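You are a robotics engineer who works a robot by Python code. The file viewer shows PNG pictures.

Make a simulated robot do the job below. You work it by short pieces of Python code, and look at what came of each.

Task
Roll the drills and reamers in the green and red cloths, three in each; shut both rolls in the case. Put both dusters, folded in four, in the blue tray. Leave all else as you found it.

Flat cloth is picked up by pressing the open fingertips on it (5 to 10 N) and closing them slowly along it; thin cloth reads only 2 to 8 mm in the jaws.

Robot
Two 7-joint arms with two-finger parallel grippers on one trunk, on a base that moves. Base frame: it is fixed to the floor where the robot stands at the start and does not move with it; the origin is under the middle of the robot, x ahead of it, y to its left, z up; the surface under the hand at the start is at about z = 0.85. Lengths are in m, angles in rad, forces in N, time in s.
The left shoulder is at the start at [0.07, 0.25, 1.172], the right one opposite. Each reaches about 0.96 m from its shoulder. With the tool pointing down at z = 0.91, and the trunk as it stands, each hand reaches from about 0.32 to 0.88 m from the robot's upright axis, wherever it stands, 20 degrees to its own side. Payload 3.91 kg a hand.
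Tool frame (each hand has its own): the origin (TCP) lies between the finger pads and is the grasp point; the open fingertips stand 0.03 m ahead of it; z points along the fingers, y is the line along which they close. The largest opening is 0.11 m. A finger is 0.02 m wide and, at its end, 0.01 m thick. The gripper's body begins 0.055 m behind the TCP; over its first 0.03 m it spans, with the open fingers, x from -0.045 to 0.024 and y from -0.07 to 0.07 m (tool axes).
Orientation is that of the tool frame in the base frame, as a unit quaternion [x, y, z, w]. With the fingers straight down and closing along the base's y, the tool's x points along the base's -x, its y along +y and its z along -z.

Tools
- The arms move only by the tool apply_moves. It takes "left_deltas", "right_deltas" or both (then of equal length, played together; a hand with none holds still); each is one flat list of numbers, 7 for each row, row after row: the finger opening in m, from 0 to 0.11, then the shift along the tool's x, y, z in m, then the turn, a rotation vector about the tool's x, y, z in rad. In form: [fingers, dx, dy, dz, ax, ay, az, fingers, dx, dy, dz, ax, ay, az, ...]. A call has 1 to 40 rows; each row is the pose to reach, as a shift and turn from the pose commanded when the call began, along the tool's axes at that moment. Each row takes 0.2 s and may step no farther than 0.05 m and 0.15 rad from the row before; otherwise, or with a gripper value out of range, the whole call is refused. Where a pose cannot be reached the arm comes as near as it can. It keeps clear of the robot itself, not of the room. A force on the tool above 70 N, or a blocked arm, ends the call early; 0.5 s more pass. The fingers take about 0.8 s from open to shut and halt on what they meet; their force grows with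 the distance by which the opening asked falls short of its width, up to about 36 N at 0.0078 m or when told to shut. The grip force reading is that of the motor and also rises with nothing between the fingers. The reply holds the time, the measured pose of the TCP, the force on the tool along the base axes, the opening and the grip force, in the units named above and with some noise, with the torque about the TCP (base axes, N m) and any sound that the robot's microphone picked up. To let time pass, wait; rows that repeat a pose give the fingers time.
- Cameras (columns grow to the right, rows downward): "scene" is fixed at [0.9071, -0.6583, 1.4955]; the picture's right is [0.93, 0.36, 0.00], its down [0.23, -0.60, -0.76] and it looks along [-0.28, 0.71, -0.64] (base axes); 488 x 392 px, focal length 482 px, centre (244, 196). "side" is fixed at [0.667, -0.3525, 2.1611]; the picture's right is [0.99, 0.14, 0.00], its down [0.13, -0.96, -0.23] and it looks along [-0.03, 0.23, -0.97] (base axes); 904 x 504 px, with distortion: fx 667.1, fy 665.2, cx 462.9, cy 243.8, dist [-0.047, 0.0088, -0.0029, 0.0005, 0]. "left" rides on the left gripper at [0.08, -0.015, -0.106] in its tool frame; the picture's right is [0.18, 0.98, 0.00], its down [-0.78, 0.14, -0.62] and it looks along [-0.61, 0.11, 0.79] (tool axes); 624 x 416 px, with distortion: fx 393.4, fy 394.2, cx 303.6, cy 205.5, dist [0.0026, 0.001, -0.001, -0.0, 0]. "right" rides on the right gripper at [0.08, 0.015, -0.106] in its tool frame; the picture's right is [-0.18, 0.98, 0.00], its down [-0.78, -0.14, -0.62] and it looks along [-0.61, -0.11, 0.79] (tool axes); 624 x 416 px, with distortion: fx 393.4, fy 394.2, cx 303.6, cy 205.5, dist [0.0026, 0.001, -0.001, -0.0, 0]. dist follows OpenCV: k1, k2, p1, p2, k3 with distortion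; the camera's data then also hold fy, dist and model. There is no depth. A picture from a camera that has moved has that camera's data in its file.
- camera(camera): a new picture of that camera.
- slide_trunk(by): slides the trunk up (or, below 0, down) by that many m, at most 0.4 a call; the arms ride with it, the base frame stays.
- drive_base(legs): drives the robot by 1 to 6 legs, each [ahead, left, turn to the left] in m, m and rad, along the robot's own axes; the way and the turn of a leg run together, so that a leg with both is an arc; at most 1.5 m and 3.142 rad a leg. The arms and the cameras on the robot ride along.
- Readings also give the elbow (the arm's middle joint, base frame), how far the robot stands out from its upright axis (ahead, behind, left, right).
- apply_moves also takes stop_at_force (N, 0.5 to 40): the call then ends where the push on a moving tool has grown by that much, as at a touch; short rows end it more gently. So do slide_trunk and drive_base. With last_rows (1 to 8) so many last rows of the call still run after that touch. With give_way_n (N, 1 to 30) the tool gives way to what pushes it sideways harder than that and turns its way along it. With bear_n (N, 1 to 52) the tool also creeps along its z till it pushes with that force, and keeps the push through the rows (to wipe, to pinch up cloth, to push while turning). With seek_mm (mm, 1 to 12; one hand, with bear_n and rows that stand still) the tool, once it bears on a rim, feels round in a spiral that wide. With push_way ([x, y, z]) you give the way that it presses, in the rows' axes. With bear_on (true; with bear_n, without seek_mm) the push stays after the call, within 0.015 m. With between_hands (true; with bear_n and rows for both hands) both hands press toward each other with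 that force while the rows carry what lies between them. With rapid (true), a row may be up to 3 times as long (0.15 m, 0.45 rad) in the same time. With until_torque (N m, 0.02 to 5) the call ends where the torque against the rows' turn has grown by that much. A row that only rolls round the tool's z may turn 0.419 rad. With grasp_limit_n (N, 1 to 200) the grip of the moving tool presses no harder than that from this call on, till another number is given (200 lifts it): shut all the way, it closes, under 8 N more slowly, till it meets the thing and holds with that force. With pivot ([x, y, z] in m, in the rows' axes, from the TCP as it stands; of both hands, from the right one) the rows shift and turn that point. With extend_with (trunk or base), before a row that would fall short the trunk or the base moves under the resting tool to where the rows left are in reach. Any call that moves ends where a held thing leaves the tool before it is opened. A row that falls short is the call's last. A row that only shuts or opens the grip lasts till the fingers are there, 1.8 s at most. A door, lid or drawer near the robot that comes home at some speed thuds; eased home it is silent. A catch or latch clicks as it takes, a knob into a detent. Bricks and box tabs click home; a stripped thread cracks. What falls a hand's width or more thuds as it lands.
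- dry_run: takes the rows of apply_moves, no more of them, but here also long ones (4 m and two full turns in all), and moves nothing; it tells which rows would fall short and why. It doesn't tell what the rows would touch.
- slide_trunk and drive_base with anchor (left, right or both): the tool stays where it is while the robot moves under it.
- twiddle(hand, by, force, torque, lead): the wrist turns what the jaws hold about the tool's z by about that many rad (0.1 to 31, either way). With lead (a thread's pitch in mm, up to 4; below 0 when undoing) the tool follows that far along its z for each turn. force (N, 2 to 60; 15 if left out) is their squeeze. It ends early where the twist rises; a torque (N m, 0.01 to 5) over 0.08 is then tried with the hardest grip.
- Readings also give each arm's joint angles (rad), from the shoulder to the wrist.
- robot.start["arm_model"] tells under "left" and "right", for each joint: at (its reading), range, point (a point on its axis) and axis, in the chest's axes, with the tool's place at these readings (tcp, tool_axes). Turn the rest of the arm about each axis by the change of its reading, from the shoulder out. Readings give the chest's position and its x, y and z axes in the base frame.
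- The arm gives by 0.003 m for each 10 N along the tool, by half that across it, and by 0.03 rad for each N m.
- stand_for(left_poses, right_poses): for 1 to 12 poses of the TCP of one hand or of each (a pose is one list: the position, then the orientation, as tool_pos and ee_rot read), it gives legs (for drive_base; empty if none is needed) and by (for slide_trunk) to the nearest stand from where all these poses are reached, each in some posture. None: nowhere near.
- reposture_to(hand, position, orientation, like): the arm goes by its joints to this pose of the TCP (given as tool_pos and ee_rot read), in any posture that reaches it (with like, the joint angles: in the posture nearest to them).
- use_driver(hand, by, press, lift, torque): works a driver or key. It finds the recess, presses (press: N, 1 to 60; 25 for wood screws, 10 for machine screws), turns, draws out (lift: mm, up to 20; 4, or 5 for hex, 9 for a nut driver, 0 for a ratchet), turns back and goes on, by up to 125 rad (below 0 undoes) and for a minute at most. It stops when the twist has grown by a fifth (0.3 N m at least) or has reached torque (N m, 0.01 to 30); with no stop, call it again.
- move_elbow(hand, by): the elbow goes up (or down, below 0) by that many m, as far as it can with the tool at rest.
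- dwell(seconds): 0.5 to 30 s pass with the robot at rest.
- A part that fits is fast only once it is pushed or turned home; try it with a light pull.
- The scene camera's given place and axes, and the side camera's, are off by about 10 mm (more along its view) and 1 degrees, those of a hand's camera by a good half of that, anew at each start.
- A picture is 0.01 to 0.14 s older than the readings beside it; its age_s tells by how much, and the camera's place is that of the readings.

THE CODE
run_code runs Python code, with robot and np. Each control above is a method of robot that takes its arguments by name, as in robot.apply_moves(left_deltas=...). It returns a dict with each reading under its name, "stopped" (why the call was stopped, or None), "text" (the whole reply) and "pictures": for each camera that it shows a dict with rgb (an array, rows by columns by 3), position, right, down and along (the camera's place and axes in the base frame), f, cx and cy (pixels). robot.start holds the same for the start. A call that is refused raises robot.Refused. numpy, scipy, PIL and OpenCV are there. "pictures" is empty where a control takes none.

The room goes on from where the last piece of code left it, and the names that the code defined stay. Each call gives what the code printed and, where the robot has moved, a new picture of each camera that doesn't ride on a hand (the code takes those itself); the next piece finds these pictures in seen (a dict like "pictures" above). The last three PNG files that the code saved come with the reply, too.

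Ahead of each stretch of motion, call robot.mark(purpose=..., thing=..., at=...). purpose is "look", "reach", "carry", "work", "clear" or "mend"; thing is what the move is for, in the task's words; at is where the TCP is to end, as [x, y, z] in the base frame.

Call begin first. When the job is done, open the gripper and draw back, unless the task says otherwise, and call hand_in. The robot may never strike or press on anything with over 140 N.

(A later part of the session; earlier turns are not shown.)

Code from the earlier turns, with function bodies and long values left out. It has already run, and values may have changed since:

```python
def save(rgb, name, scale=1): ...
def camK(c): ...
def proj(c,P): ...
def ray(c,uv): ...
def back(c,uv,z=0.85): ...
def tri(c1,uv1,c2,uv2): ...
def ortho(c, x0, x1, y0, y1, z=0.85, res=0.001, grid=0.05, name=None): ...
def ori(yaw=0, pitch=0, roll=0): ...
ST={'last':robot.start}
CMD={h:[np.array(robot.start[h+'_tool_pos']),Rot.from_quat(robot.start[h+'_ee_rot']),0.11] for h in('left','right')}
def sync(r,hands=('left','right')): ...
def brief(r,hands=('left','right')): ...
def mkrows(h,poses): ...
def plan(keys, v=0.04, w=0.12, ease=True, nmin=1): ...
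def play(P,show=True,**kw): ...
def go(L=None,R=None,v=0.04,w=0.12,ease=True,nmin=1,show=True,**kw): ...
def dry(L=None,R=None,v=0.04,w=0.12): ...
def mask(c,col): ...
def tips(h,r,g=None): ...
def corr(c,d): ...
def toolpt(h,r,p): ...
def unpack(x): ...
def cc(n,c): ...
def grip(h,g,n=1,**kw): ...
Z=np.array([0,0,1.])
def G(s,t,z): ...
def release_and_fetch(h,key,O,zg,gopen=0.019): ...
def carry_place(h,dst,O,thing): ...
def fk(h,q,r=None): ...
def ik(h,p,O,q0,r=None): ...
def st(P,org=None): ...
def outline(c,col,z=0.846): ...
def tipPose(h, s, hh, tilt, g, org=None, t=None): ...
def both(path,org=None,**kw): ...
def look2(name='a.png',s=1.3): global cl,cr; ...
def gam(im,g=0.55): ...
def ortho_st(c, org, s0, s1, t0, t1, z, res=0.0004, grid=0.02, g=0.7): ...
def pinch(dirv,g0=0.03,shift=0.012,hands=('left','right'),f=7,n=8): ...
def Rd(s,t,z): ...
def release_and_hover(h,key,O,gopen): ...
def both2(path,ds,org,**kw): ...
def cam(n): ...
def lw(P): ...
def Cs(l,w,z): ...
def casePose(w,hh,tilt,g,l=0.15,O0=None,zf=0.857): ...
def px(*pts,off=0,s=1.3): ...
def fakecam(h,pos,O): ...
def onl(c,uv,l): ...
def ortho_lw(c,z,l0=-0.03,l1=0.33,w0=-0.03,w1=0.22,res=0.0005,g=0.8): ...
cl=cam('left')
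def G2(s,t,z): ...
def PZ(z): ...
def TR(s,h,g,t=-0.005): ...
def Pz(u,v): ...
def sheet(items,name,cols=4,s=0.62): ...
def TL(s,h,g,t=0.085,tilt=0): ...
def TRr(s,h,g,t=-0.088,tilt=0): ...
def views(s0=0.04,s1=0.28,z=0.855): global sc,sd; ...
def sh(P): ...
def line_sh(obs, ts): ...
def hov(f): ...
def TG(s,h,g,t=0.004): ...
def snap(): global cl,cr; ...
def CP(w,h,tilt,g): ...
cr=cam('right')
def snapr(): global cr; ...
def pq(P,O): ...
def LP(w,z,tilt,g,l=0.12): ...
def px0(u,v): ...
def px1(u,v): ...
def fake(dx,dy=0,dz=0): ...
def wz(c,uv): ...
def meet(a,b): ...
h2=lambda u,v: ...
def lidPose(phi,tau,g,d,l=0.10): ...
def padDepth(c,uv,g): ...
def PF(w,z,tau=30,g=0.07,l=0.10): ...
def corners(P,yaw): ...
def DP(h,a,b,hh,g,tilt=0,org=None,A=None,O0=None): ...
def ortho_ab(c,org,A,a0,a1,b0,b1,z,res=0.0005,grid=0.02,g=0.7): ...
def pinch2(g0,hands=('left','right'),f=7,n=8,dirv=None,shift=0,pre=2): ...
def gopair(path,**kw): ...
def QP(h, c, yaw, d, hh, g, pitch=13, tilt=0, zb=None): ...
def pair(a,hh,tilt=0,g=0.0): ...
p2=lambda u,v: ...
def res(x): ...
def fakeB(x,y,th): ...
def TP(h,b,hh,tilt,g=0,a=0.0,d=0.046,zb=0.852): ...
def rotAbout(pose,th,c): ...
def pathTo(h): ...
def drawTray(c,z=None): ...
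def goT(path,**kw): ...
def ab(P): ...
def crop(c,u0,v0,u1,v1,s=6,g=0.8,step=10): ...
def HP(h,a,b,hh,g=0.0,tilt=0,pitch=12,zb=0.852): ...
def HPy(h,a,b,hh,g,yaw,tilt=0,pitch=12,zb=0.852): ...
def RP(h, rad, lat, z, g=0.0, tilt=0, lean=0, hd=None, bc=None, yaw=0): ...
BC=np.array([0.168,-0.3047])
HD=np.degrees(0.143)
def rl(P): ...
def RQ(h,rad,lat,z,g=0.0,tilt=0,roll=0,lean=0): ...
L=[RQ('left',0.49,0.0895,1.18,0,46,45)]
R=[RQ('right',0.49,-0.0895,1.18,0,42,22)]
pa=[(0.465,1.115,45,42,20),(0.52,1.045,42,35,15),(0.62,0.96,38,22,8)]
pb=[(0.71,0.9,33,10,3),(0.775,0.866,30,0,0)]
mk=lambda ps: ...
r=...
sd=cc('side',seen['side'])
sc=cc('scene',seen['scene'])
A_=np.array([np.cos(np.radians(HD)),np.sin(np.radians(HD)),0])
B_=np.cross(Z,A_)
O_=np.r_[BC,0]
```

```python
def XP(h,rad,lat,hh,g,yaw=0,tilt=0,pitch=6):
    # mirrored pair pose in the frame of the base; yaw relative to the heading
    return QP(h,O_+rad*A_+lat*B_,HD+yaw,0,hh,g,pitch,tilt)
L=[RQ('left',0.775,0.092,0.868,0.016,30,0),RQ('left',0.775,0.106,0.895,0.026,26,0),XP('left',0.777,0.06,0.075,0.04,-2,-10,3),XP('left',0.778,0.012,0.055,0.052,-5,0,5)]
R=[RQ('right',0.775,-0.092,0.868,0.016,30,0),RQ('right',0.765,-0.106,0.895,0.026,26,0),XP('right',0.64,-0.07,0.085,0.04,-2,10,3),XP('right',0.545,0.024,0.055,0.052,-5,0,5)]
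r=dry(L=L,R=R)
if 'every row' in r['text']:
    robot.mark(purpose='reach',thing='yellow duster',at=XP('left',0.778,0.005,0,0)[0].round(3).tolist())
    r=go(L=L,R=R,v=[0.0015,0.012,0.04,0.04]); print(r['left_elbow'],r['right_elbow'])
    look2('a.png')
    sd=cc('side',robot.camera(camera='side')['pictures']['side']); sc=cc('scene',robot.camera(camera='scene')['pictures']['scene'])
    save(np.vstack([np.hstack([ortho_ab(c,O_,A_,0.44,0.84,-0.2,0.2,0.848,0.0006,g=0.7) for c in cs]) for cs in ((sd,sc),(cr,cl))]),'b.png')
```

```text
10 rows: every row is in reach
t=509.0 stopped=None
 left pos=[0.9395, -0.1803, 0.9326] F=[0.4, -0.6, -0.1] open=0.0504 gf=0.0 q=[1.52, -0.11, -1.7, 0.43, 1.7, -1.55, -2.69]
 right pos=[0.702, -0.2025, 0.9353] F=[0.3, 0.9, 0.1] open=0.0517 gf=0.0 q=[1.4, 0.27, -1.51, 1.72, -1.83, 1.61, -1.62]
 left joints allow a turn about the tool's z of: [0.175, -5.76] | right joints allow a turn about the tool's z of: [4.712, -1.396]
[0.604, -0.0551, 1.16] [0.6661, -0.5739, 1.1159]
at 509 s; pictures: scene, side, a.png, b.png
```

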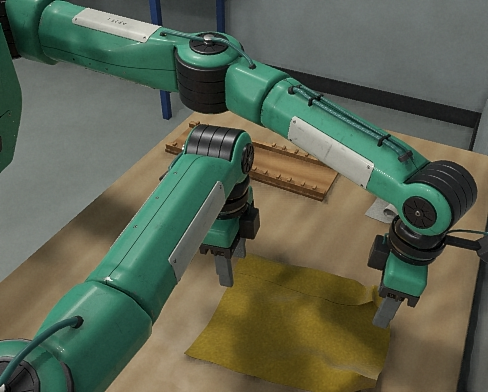

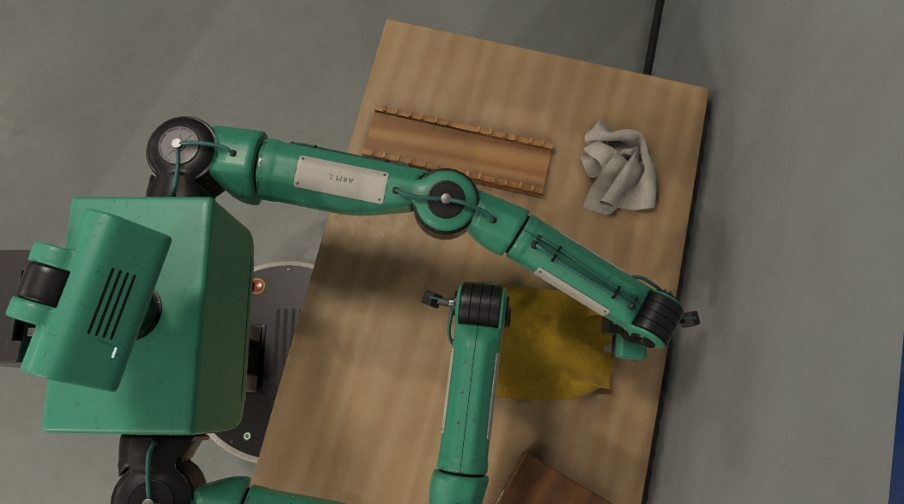

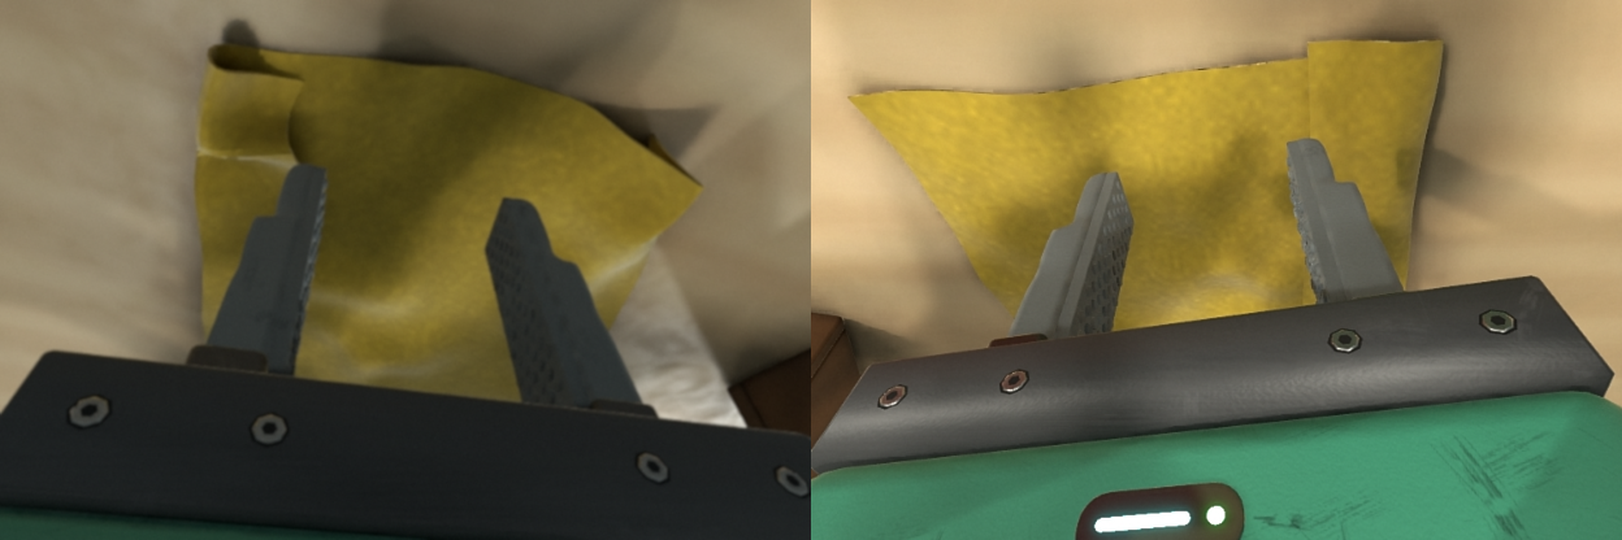

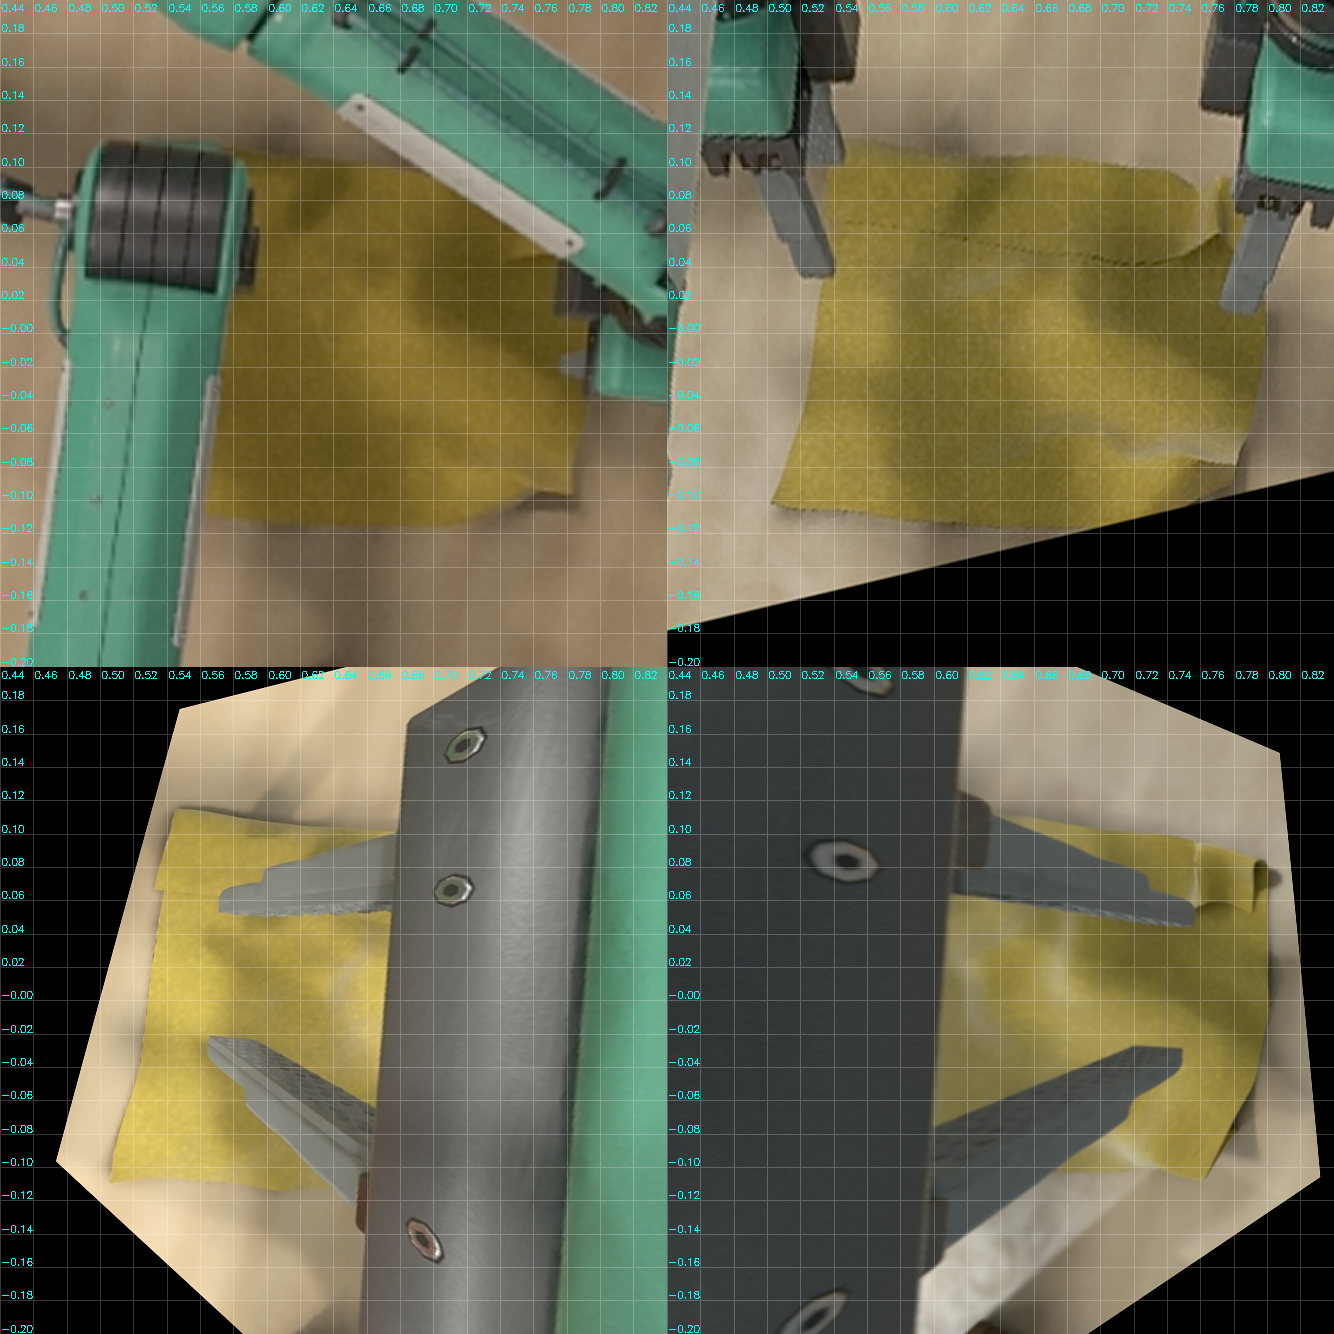

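```python
L=[XP('left',0.785,0.0135,0.006,0.048,-3,0,2)]; R=[XP('right',0.546,0.0255,0.006,0.048,-3,0,2)]
r=dry(L=L,R=R)
if 'every row' in r['text']:
    robot.mark(purpose='reach',thing='yellow duster',at=L[0][0].round(3).tolist())
    r=go(L=L,R=R,v=0.018)
    robot.mark(purpose='work',thing='yellow duster',at=L[0][0].round(3).tolist())
    r=pinch2(0.048,pre=3,n=9)
    for h in ('left','right'): CMD[h][0]=CMD[h][0]-Z*0.002
    if min(r['left_opening'],r['right_opening'])>0.0008:
        pr_=lambda rad,lat,hh,tilt=0,g=0,d=0.119,yw=-3:(XP('left',rad+d*np.cos(np.radians(yw)),lat+d*np.sin(np.radians(yw)),hh,g,yw,tilt,2),XP('right',rad-d*np.cos(np.radians(yw)),lat-d*np.sin(np.radians(yw)),hh,g,yw,tilt,2))
        pa=[pr_(0.664,0.0195,0.03),pr_(0.645,0.01,0.1),pr_(0.6,-0.04,0.16)]
        robot.mark(purpose='work',thing='yellow duster',at=pa[-1][0][0].round(3).tolist())
        r=go(L=[p[0] for p in pa],R=[p[1] for p in pa],v=[0.015,0.025,0.025])
    look2('a.png')
```

```text
2 rows: every row is in reach
t=510.3 stopped=None
 left pos=[0.9441, -0.1786, 0.8829] F=[0.2, -0.4, 0.4] open=0.0473 gf=0.1 q=[1.45, -0.11, -1.7, 0.43, 1.65, -1.44, -2.66]
 right pos=[0.7042, -0.2006, 0.8854] F=[0.1, 1.1, -0.3] open=0.0486 gf=0.1 q=[1.33, 0.26, -1.55, 1.66, -1.84, 1.55, -1.7]
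 left joints allow a turn about the tool's z of: [0.349, -5.585] | right joints allow a turn about the tool's z of: [4.887, -1.222]
t=519.9 stopped=None
 left pos=[0.9441, -0.1783, 0.8762] F=[-0.5, 0.4, 9.3] open=0.0024 gf=35.7 q=[1.44, -0.12, -1.7, 0.4, 1.63, -1.43, -2.66]
 right pos=[0.705, -0.2005, 0.8796] F=[0.8, 1.1, 4.7] open=0.0064 gf=7.8 q=[1.32, 0.26, -1.55, 1.65, -1.86, 1.53, -1.7]
 left joints allow a turn about the tool's z of: [0.349, -5.585] | right joints allow a turn about the tool's z of: [4.887, -1.222]
t=523.1 stopped=None
 left pos=[0.8873, -0.2472, 1.0355] F=[0.3, -0.5, -0.1] open=0.0024 gf=36.5 q=[1.67, -0.0, -1.63, 0.87, 1.71, -1.61, -2.31]
 right pos=[0.6473, -0.2699, 1.0397] F=[0.1, 0.9, -0.2] open=0.0022 gf=36.3 q=[1.56, 0.43, -1.43, 1.99, -1.56, 1.7, -1.54]
 left joints allow a turn about the tool's z of: [0.524, -5.411] | right joints allow a turn about the tool's z of: [4.538, -1.396]
at 524 s; pictures: scene, side, a.png
```

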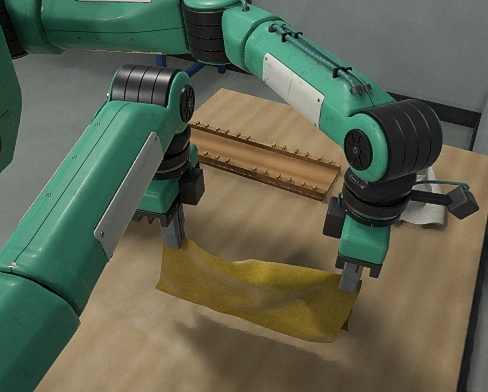

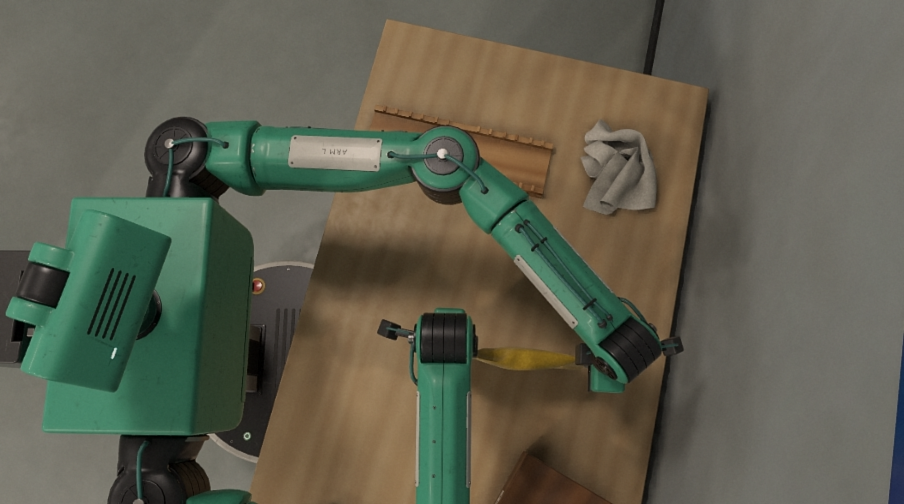

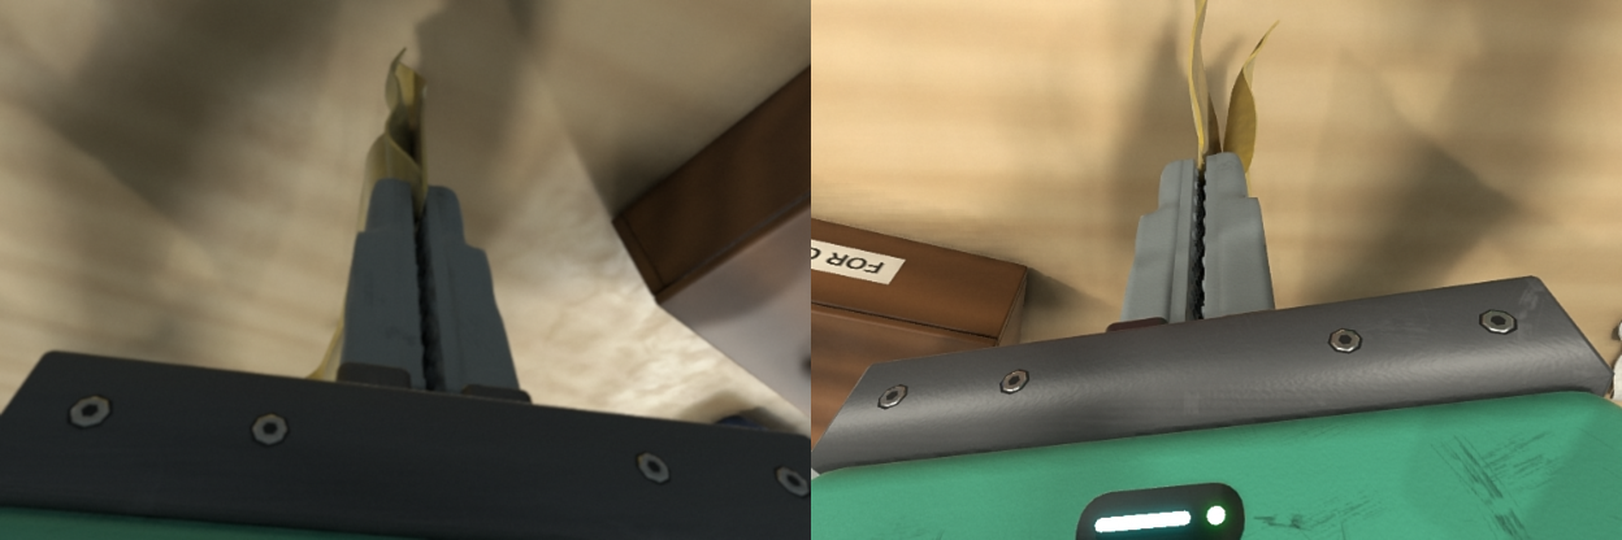

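```python
sd=cc('side',seen['side']); sc=cc('scene',seen['scene'])
save(crop(sc,140,220,380,360,6,g=0.6,step=20),'a.png')
save(np.hstack([crop(cl,230,20,380,200,5,g=0.55,step=20),crop(cr,250,0,400,180,5,g=1.0,step=20)]),'b.png')
```

```text
at 524 s; pictures: a.png, b.png
```

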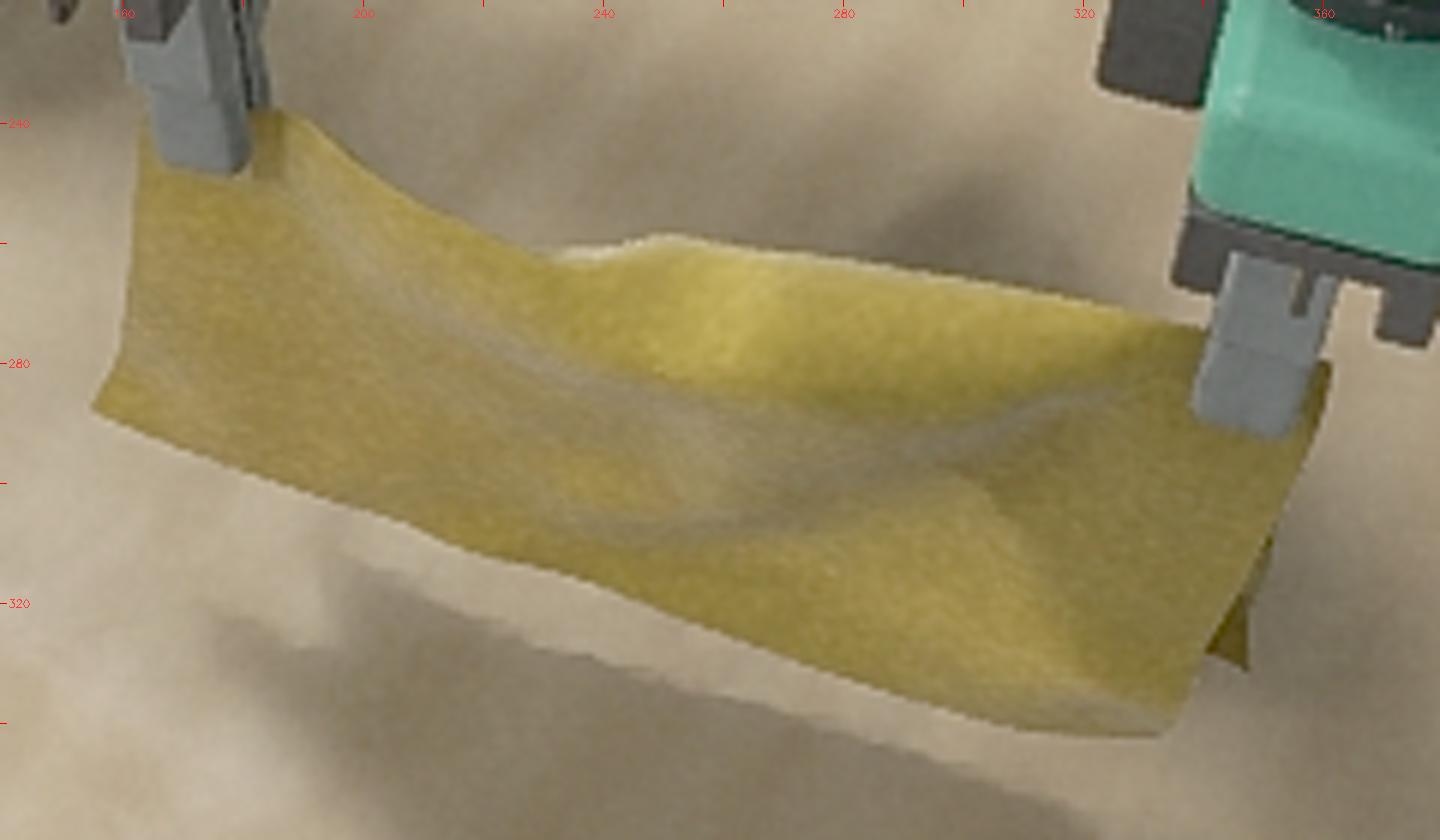

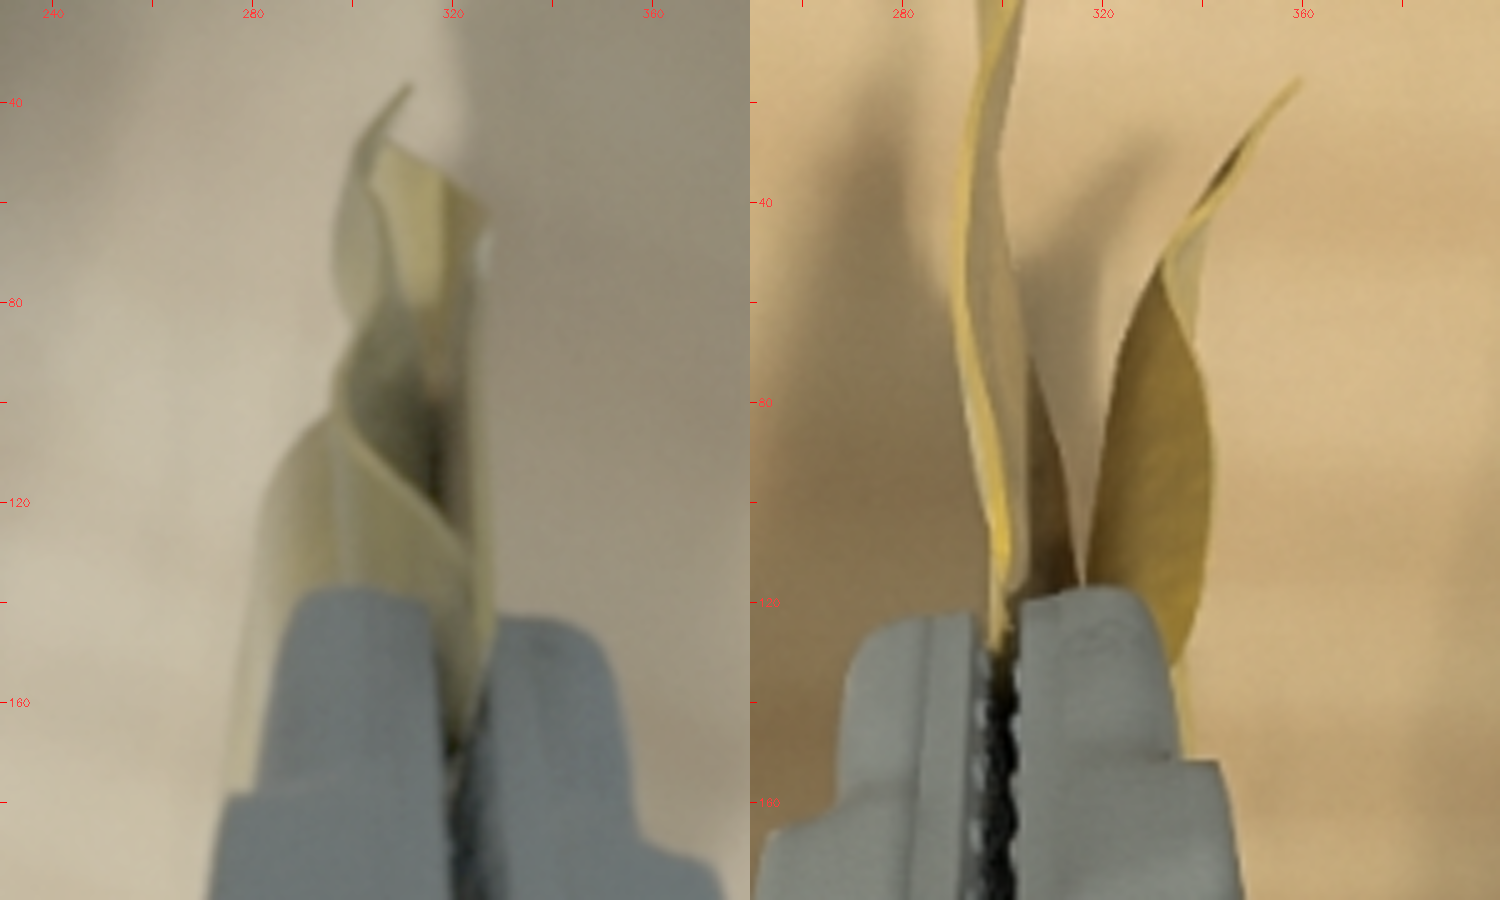

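```python
l0=0.125
pa=[pr_(0.595,0.06,0.155,0,0,0.122,-2),pr_(0.595,l0,0.14,0,0,0.122,0)]
robot.mark(purpose='work',thing='yellow duster',at=pr_(0.595,l0-0.185,0.011,30)[0][0].round(3).tolist())
pb=[pr_(0.595,l0+b,hh,t,0,0.122,0) for b,hh,t in [(-0.018,.121,1),(-0.052,.097,7),(-0.10,.06,16),(-0.15,.026,25),(-0.185,.011,30)]]
r=dry(L=[p[0] for p in pa+pb],R=[p[1] for p in pa+pb])
if 'every row' in r['text']:
    r=go(L=[p[0] for p in pa],R=[p[1] for p in pa],v=0.03)
    look2('a.png')
```

```text
12 rows: left hand would fall short: row 12 (row 12: joint 2 at its end (1 is at the shoulder); short by 0.021 m and 0.052 rad; no clear posture reaches the last pose from here; it does with the base 0.1 m ahead and 0.0 to the left; it does with the tool turned by [0.07, -0.454, -0.262] rad about the base axes; with extend_with the robot looks for a place from which the rows are in reach)
at 525 s; pictures: scene, side
```

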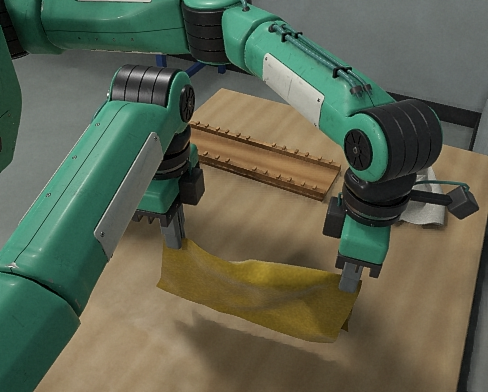

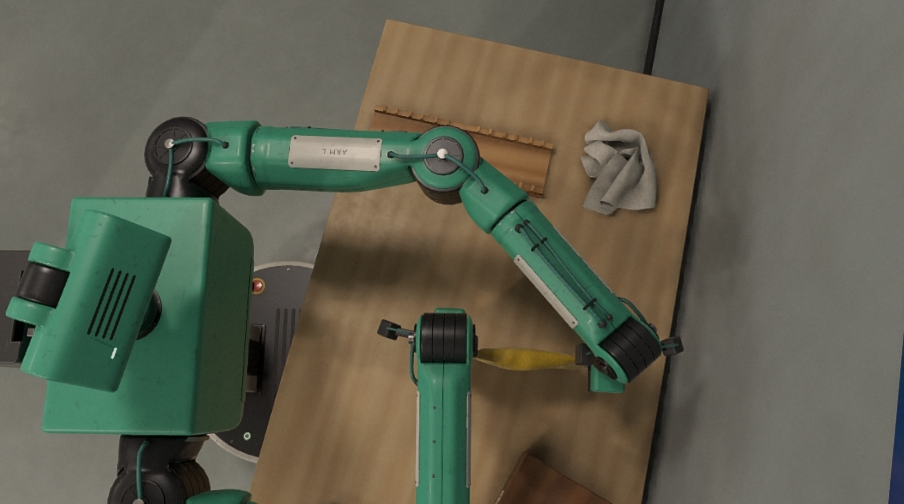

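```python
def layp(r0,l0,tm):
    pa=[pr_(r0+0.015,l0-0.07,0.155,0,0,0.122,-2),pr_(r0,l0,0.14,0,0,0.122,0)]
    pb=[pr_(r0,l0+b,hh,t*tm/30,0,0.122,0) for b,hh,t in [(-0.018,.121,1),(-0.052,.097,7),(-0.10,.06,16),(-0.15,.026,25),(-0.18,.011,30)]]
    pc_=[pr_(r0,l0+b,hh,t*tm/30,g,0.1212,0) for b,hh,t,g in [(-0.187,.016,30,.014),(-0.205,.036,26,.02)]]
    return pa,pb,pc_
for r0,l0,tm in ((0.55,0.16,28),(0.55,0.18,28),(0.53,0.18,25)):
    pa,pb,pc_=layp(r0,l0,tm); print(r0,l0,tm); r=dry(L=[p[0] for p in pa+pb+pc_],R=[p[1] for p in pa+pb+pc_])
    if 'every row' in r['text']: break
```

```text
0.55 0.16 28
14 rows: every row is in reach
at 525 s; pictures: scene, side
```

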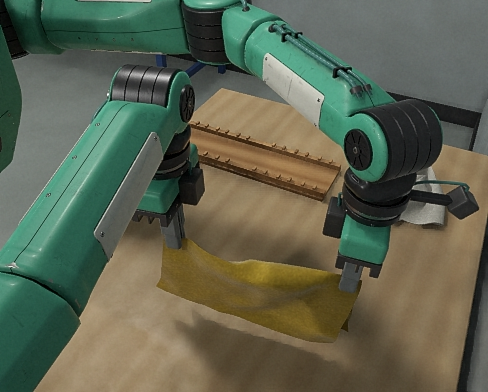

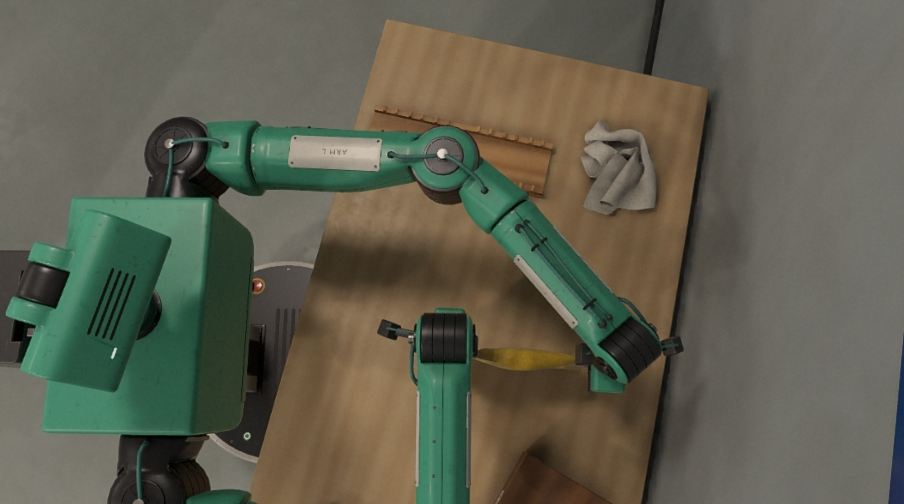

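```python
robot.mark(purpose='work',thing='yellow duster',at=pb[-1][0][0].round(3).tolist())
r=go(L=[p[0] for p in pa],R=[p[1] for p in pa],v=0.03); print(r['left_elbow'],r['right_elbow'])
look2('a.png')
sc=cc('scene',robot.camera(camera='scene')['pictures']['scene']); save(crop(sc,120,140,360,300,5,g=0.6,step=20),'b.png')
```

```text
t=527.6 stopped=None
 left pos=[0.8109, -0.0482, 1.0148] F=[0.2, -0.2, -0.2] open=0.0024 gf=35.8 q=[1.66, 0.54, -1.64, 1.43, 1.68, -1.57, -2.26]
 right pos=[0.5669, -0.0849, 1.0182] F=[0.1, 1.0, -0.2] open=0.0022 gf=36.1 q=[1.56, -0.06, -1.49, 1.71, -1.61, 1.66, -1.38]
 left joints allow a turn about the tool's z of: [0.698, -5.236] | right joints allow a turn about the tool's z of: [4.363, -1.571]
[0.528, 0.1879, 1.2119] [0.661, -0.4409, 1.1791]
at 529 s; pictures: scene, side, a.png, b.png
```

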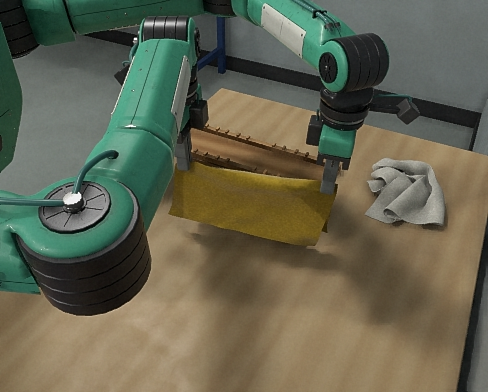

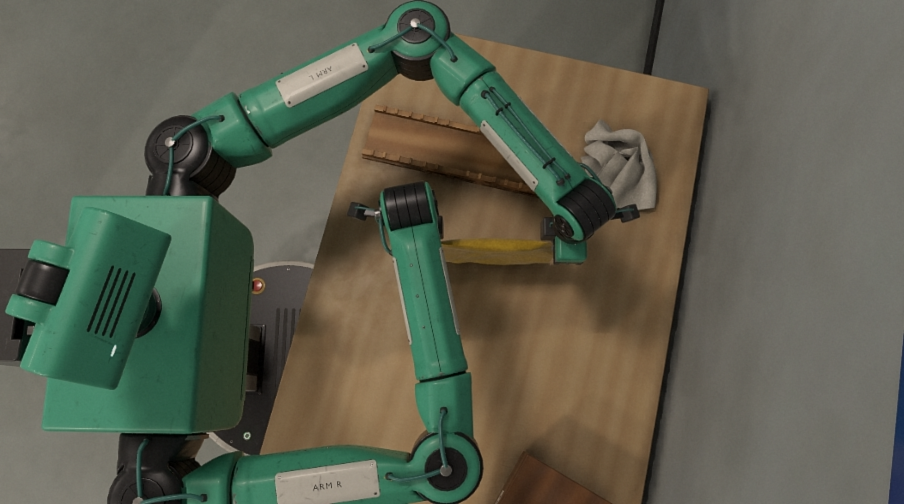

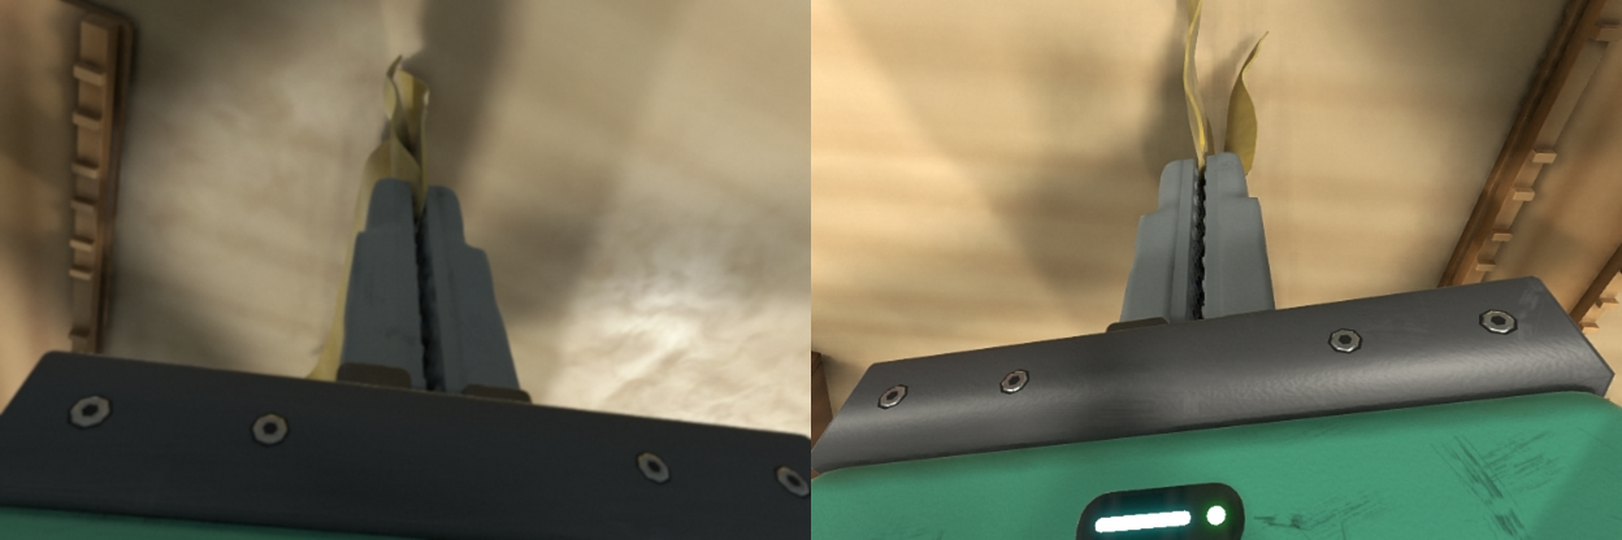

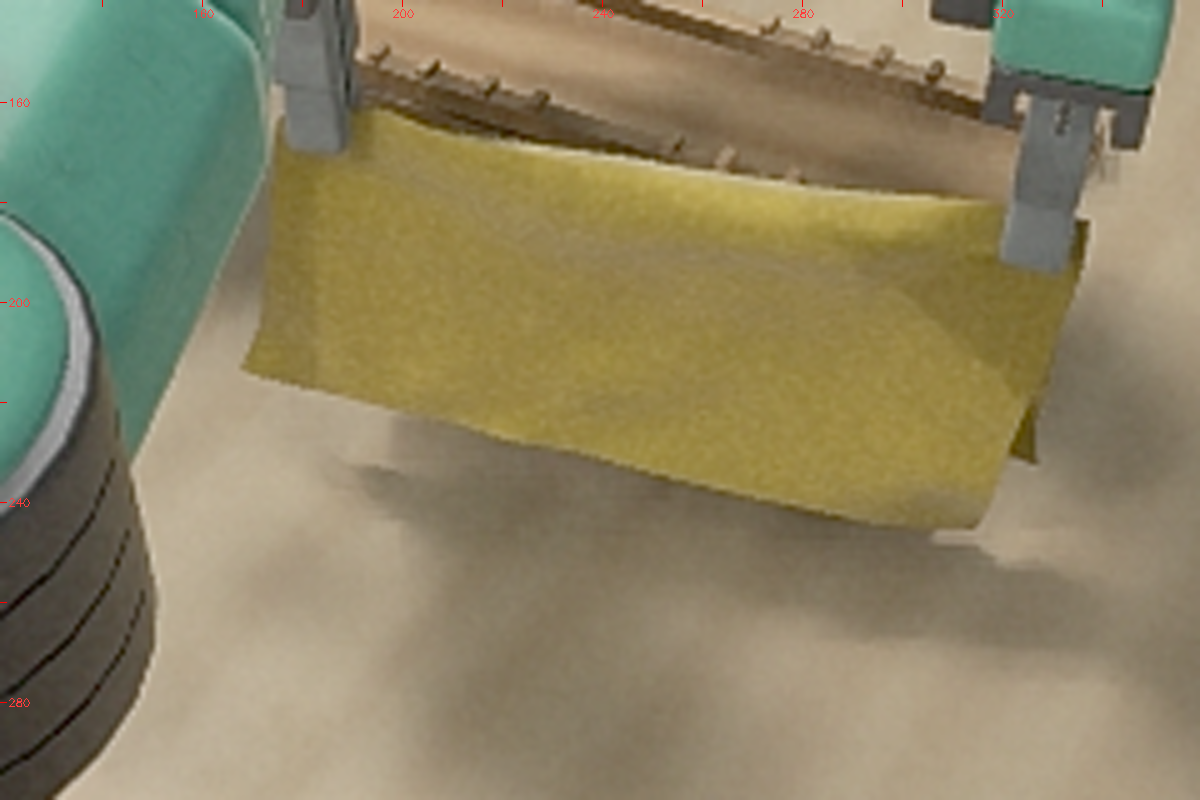

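```python
pb=[pr_(0.55,0.16+b,hh,t*28/30,0,0.123,0) for b,hh,t in [(-0.018,.121,1),(-0.052,.097,7),(-0.10,.06,16),(-0.15,.026,25),(-0.18,.011,30)]]
robot.mark(purpose='work',thing='yellow duster',at=pb[-1][0][0].round(3).tolist())
r=go(L=[p[0] for p in pb],R=[p[1] for p in pb],v=0.02,w=0.08); print(r['left_elbow'],r['right_elbow'])
look2('a.png')
sc=cc('scene',robot.camera(camera='scene')['pictures']['scene']); save(ortho_ab(sc,O_,A_,0.38,0.74,-0.1,0.2,0.849,0.0005),'b.png')
```

```text
t=533.0 stopped=None
 left pos=[0.8399, -0.2423, 0.8826] F=[0.3, -0.3, 0.5] open=0.0024 gf=36.4 q=[1.51, -0.16, -1.89, 0.83, 1.5, -1.72, -2.14]
 right pos=[0.5934, -0.2788, 0.8866] F=[0.4, 0.4, 0.1] open=0.0022 gf=36.1 q=[1.19, 0.69, -1.54, 2.2, -1.93, 1.09, -1.64]
 left joints allow a turn about the tool's z of: [0.698, -5.061] | right joints allow a turn about the tool's z of: [5.236, -1.396]
[0.6019, -0.074, 1.151] [0.6019, -0.7361, 1.0631]
at 533 s; pictures: scene, side, a.png, b.png
```

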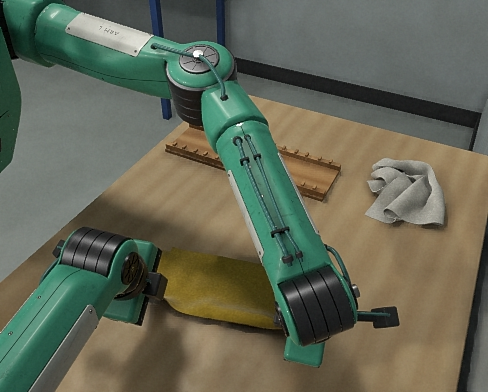

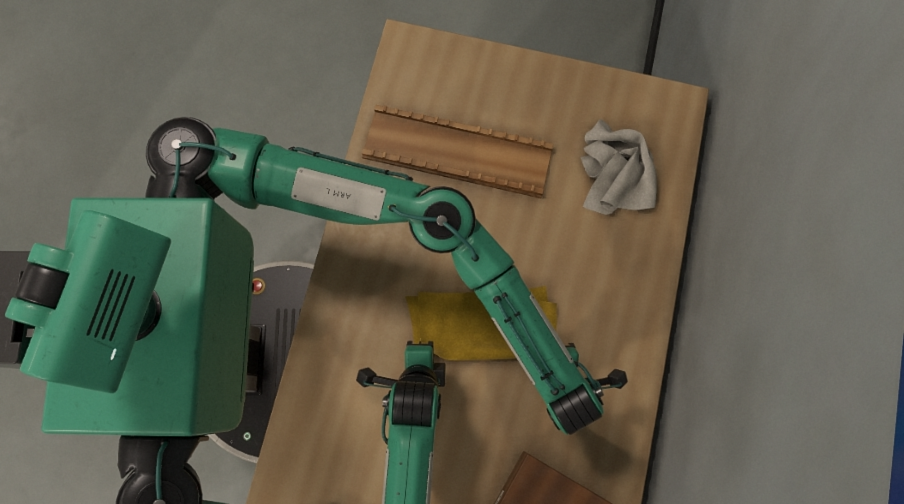

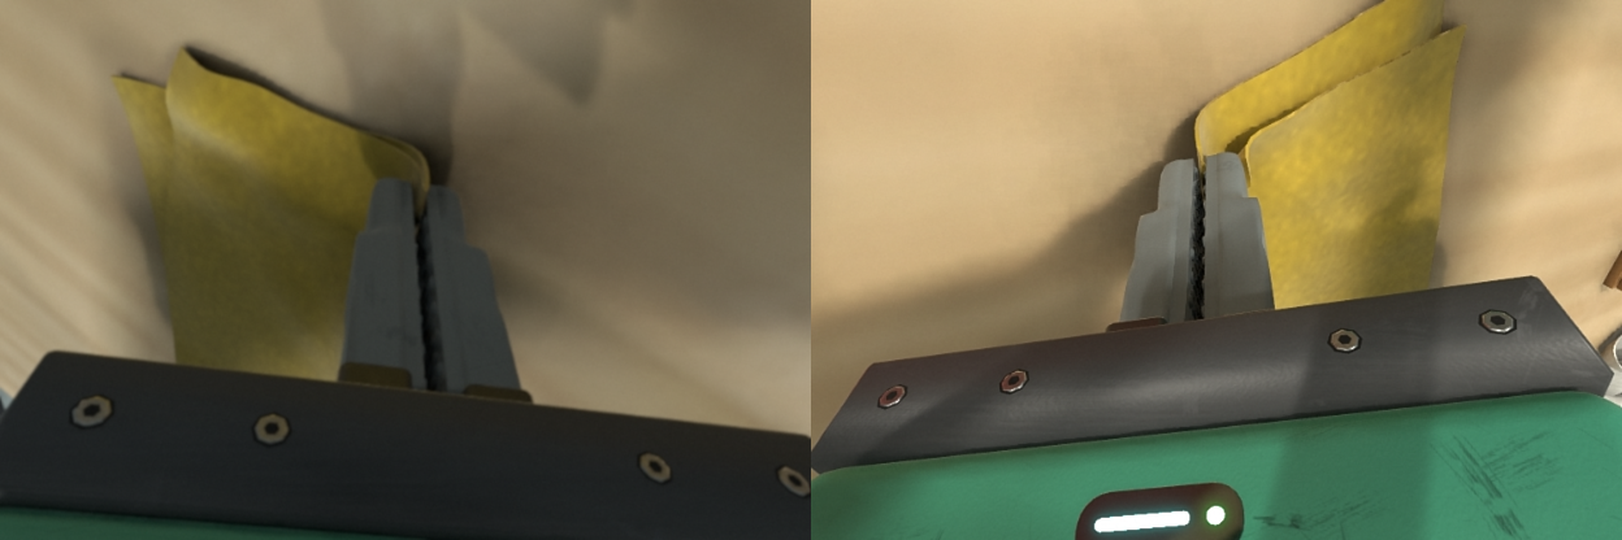

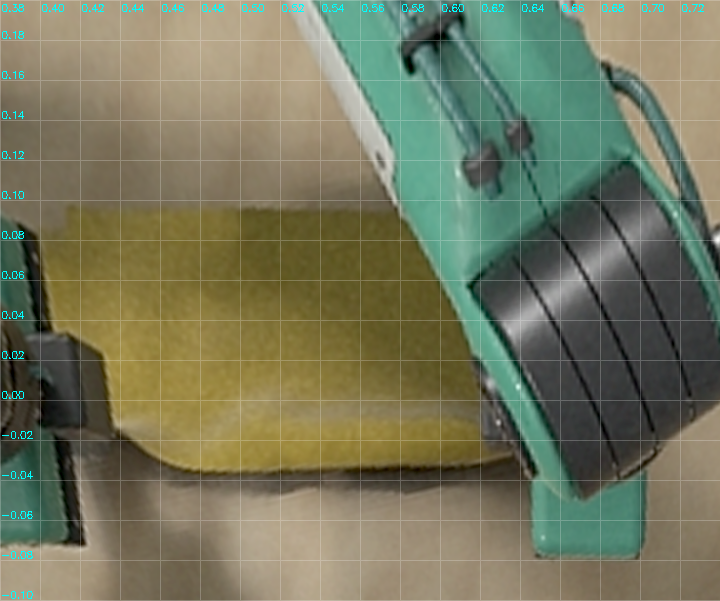

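```python
pc_=[pr_(0.55,0.16+b,hh,t*28/30,g,0.122,0) for b,hh,t,g in [(-0.187,.016,30,.014),(-0.205,.036,26,.02),(-0.17,.085,8,.03)]]
r=dry(L=[p[0] for p in pc_],R=[p[1] for p in pc_])
robot.mark(purpose='clear',thing='yellow duster',at=pc_[-1][0][0].round(3).tolist())
r=go(L=[p[0] for p in pc_],R=[p[1] for p in pc_],v=[0.003,0.01,0.025],w=0.1)
look2('a.png')
sc=cc('scene',robot.camera(camera='scene')['pictures']['scene']); sd=cc('side',robot.camera(camera='side')['pictures']['side'])
save(np.vstack([np.hstack([ortho_ab(c,O_,A_,0.37,0.73,-0.08,0.16,0.849,0.0005) for c in cs]) for cs in ((sd,sc),(cr,cl))]),'b.png')
```

```text
4 rows: every row is in reach
t=536.6 stopped=None
 left pos=[0.8366, -0.2215, 0.9593] F=[0.0, -0.4, 0.3] open=0.0308 gf=0.0 q=[1.6, 0.1, -1.7, 1.14, 1.61, -1.59, -2.1]
 right pos=[0.5917, -0.2575, 0.9636] F=[0.1, 0.8, 0.0] open=0.0308 gf=0.1 q=[1.45, 0.45, -1.53, 2.14, -1.72, 1.5, -1.46]
 left joints allow a turn about the tool's z of: [0.873, -5.061] | right joints allow a turn about the tool's z of: [4.538, -1.396]
at 537 s; pictures: scene, side, a.png, b.png
```

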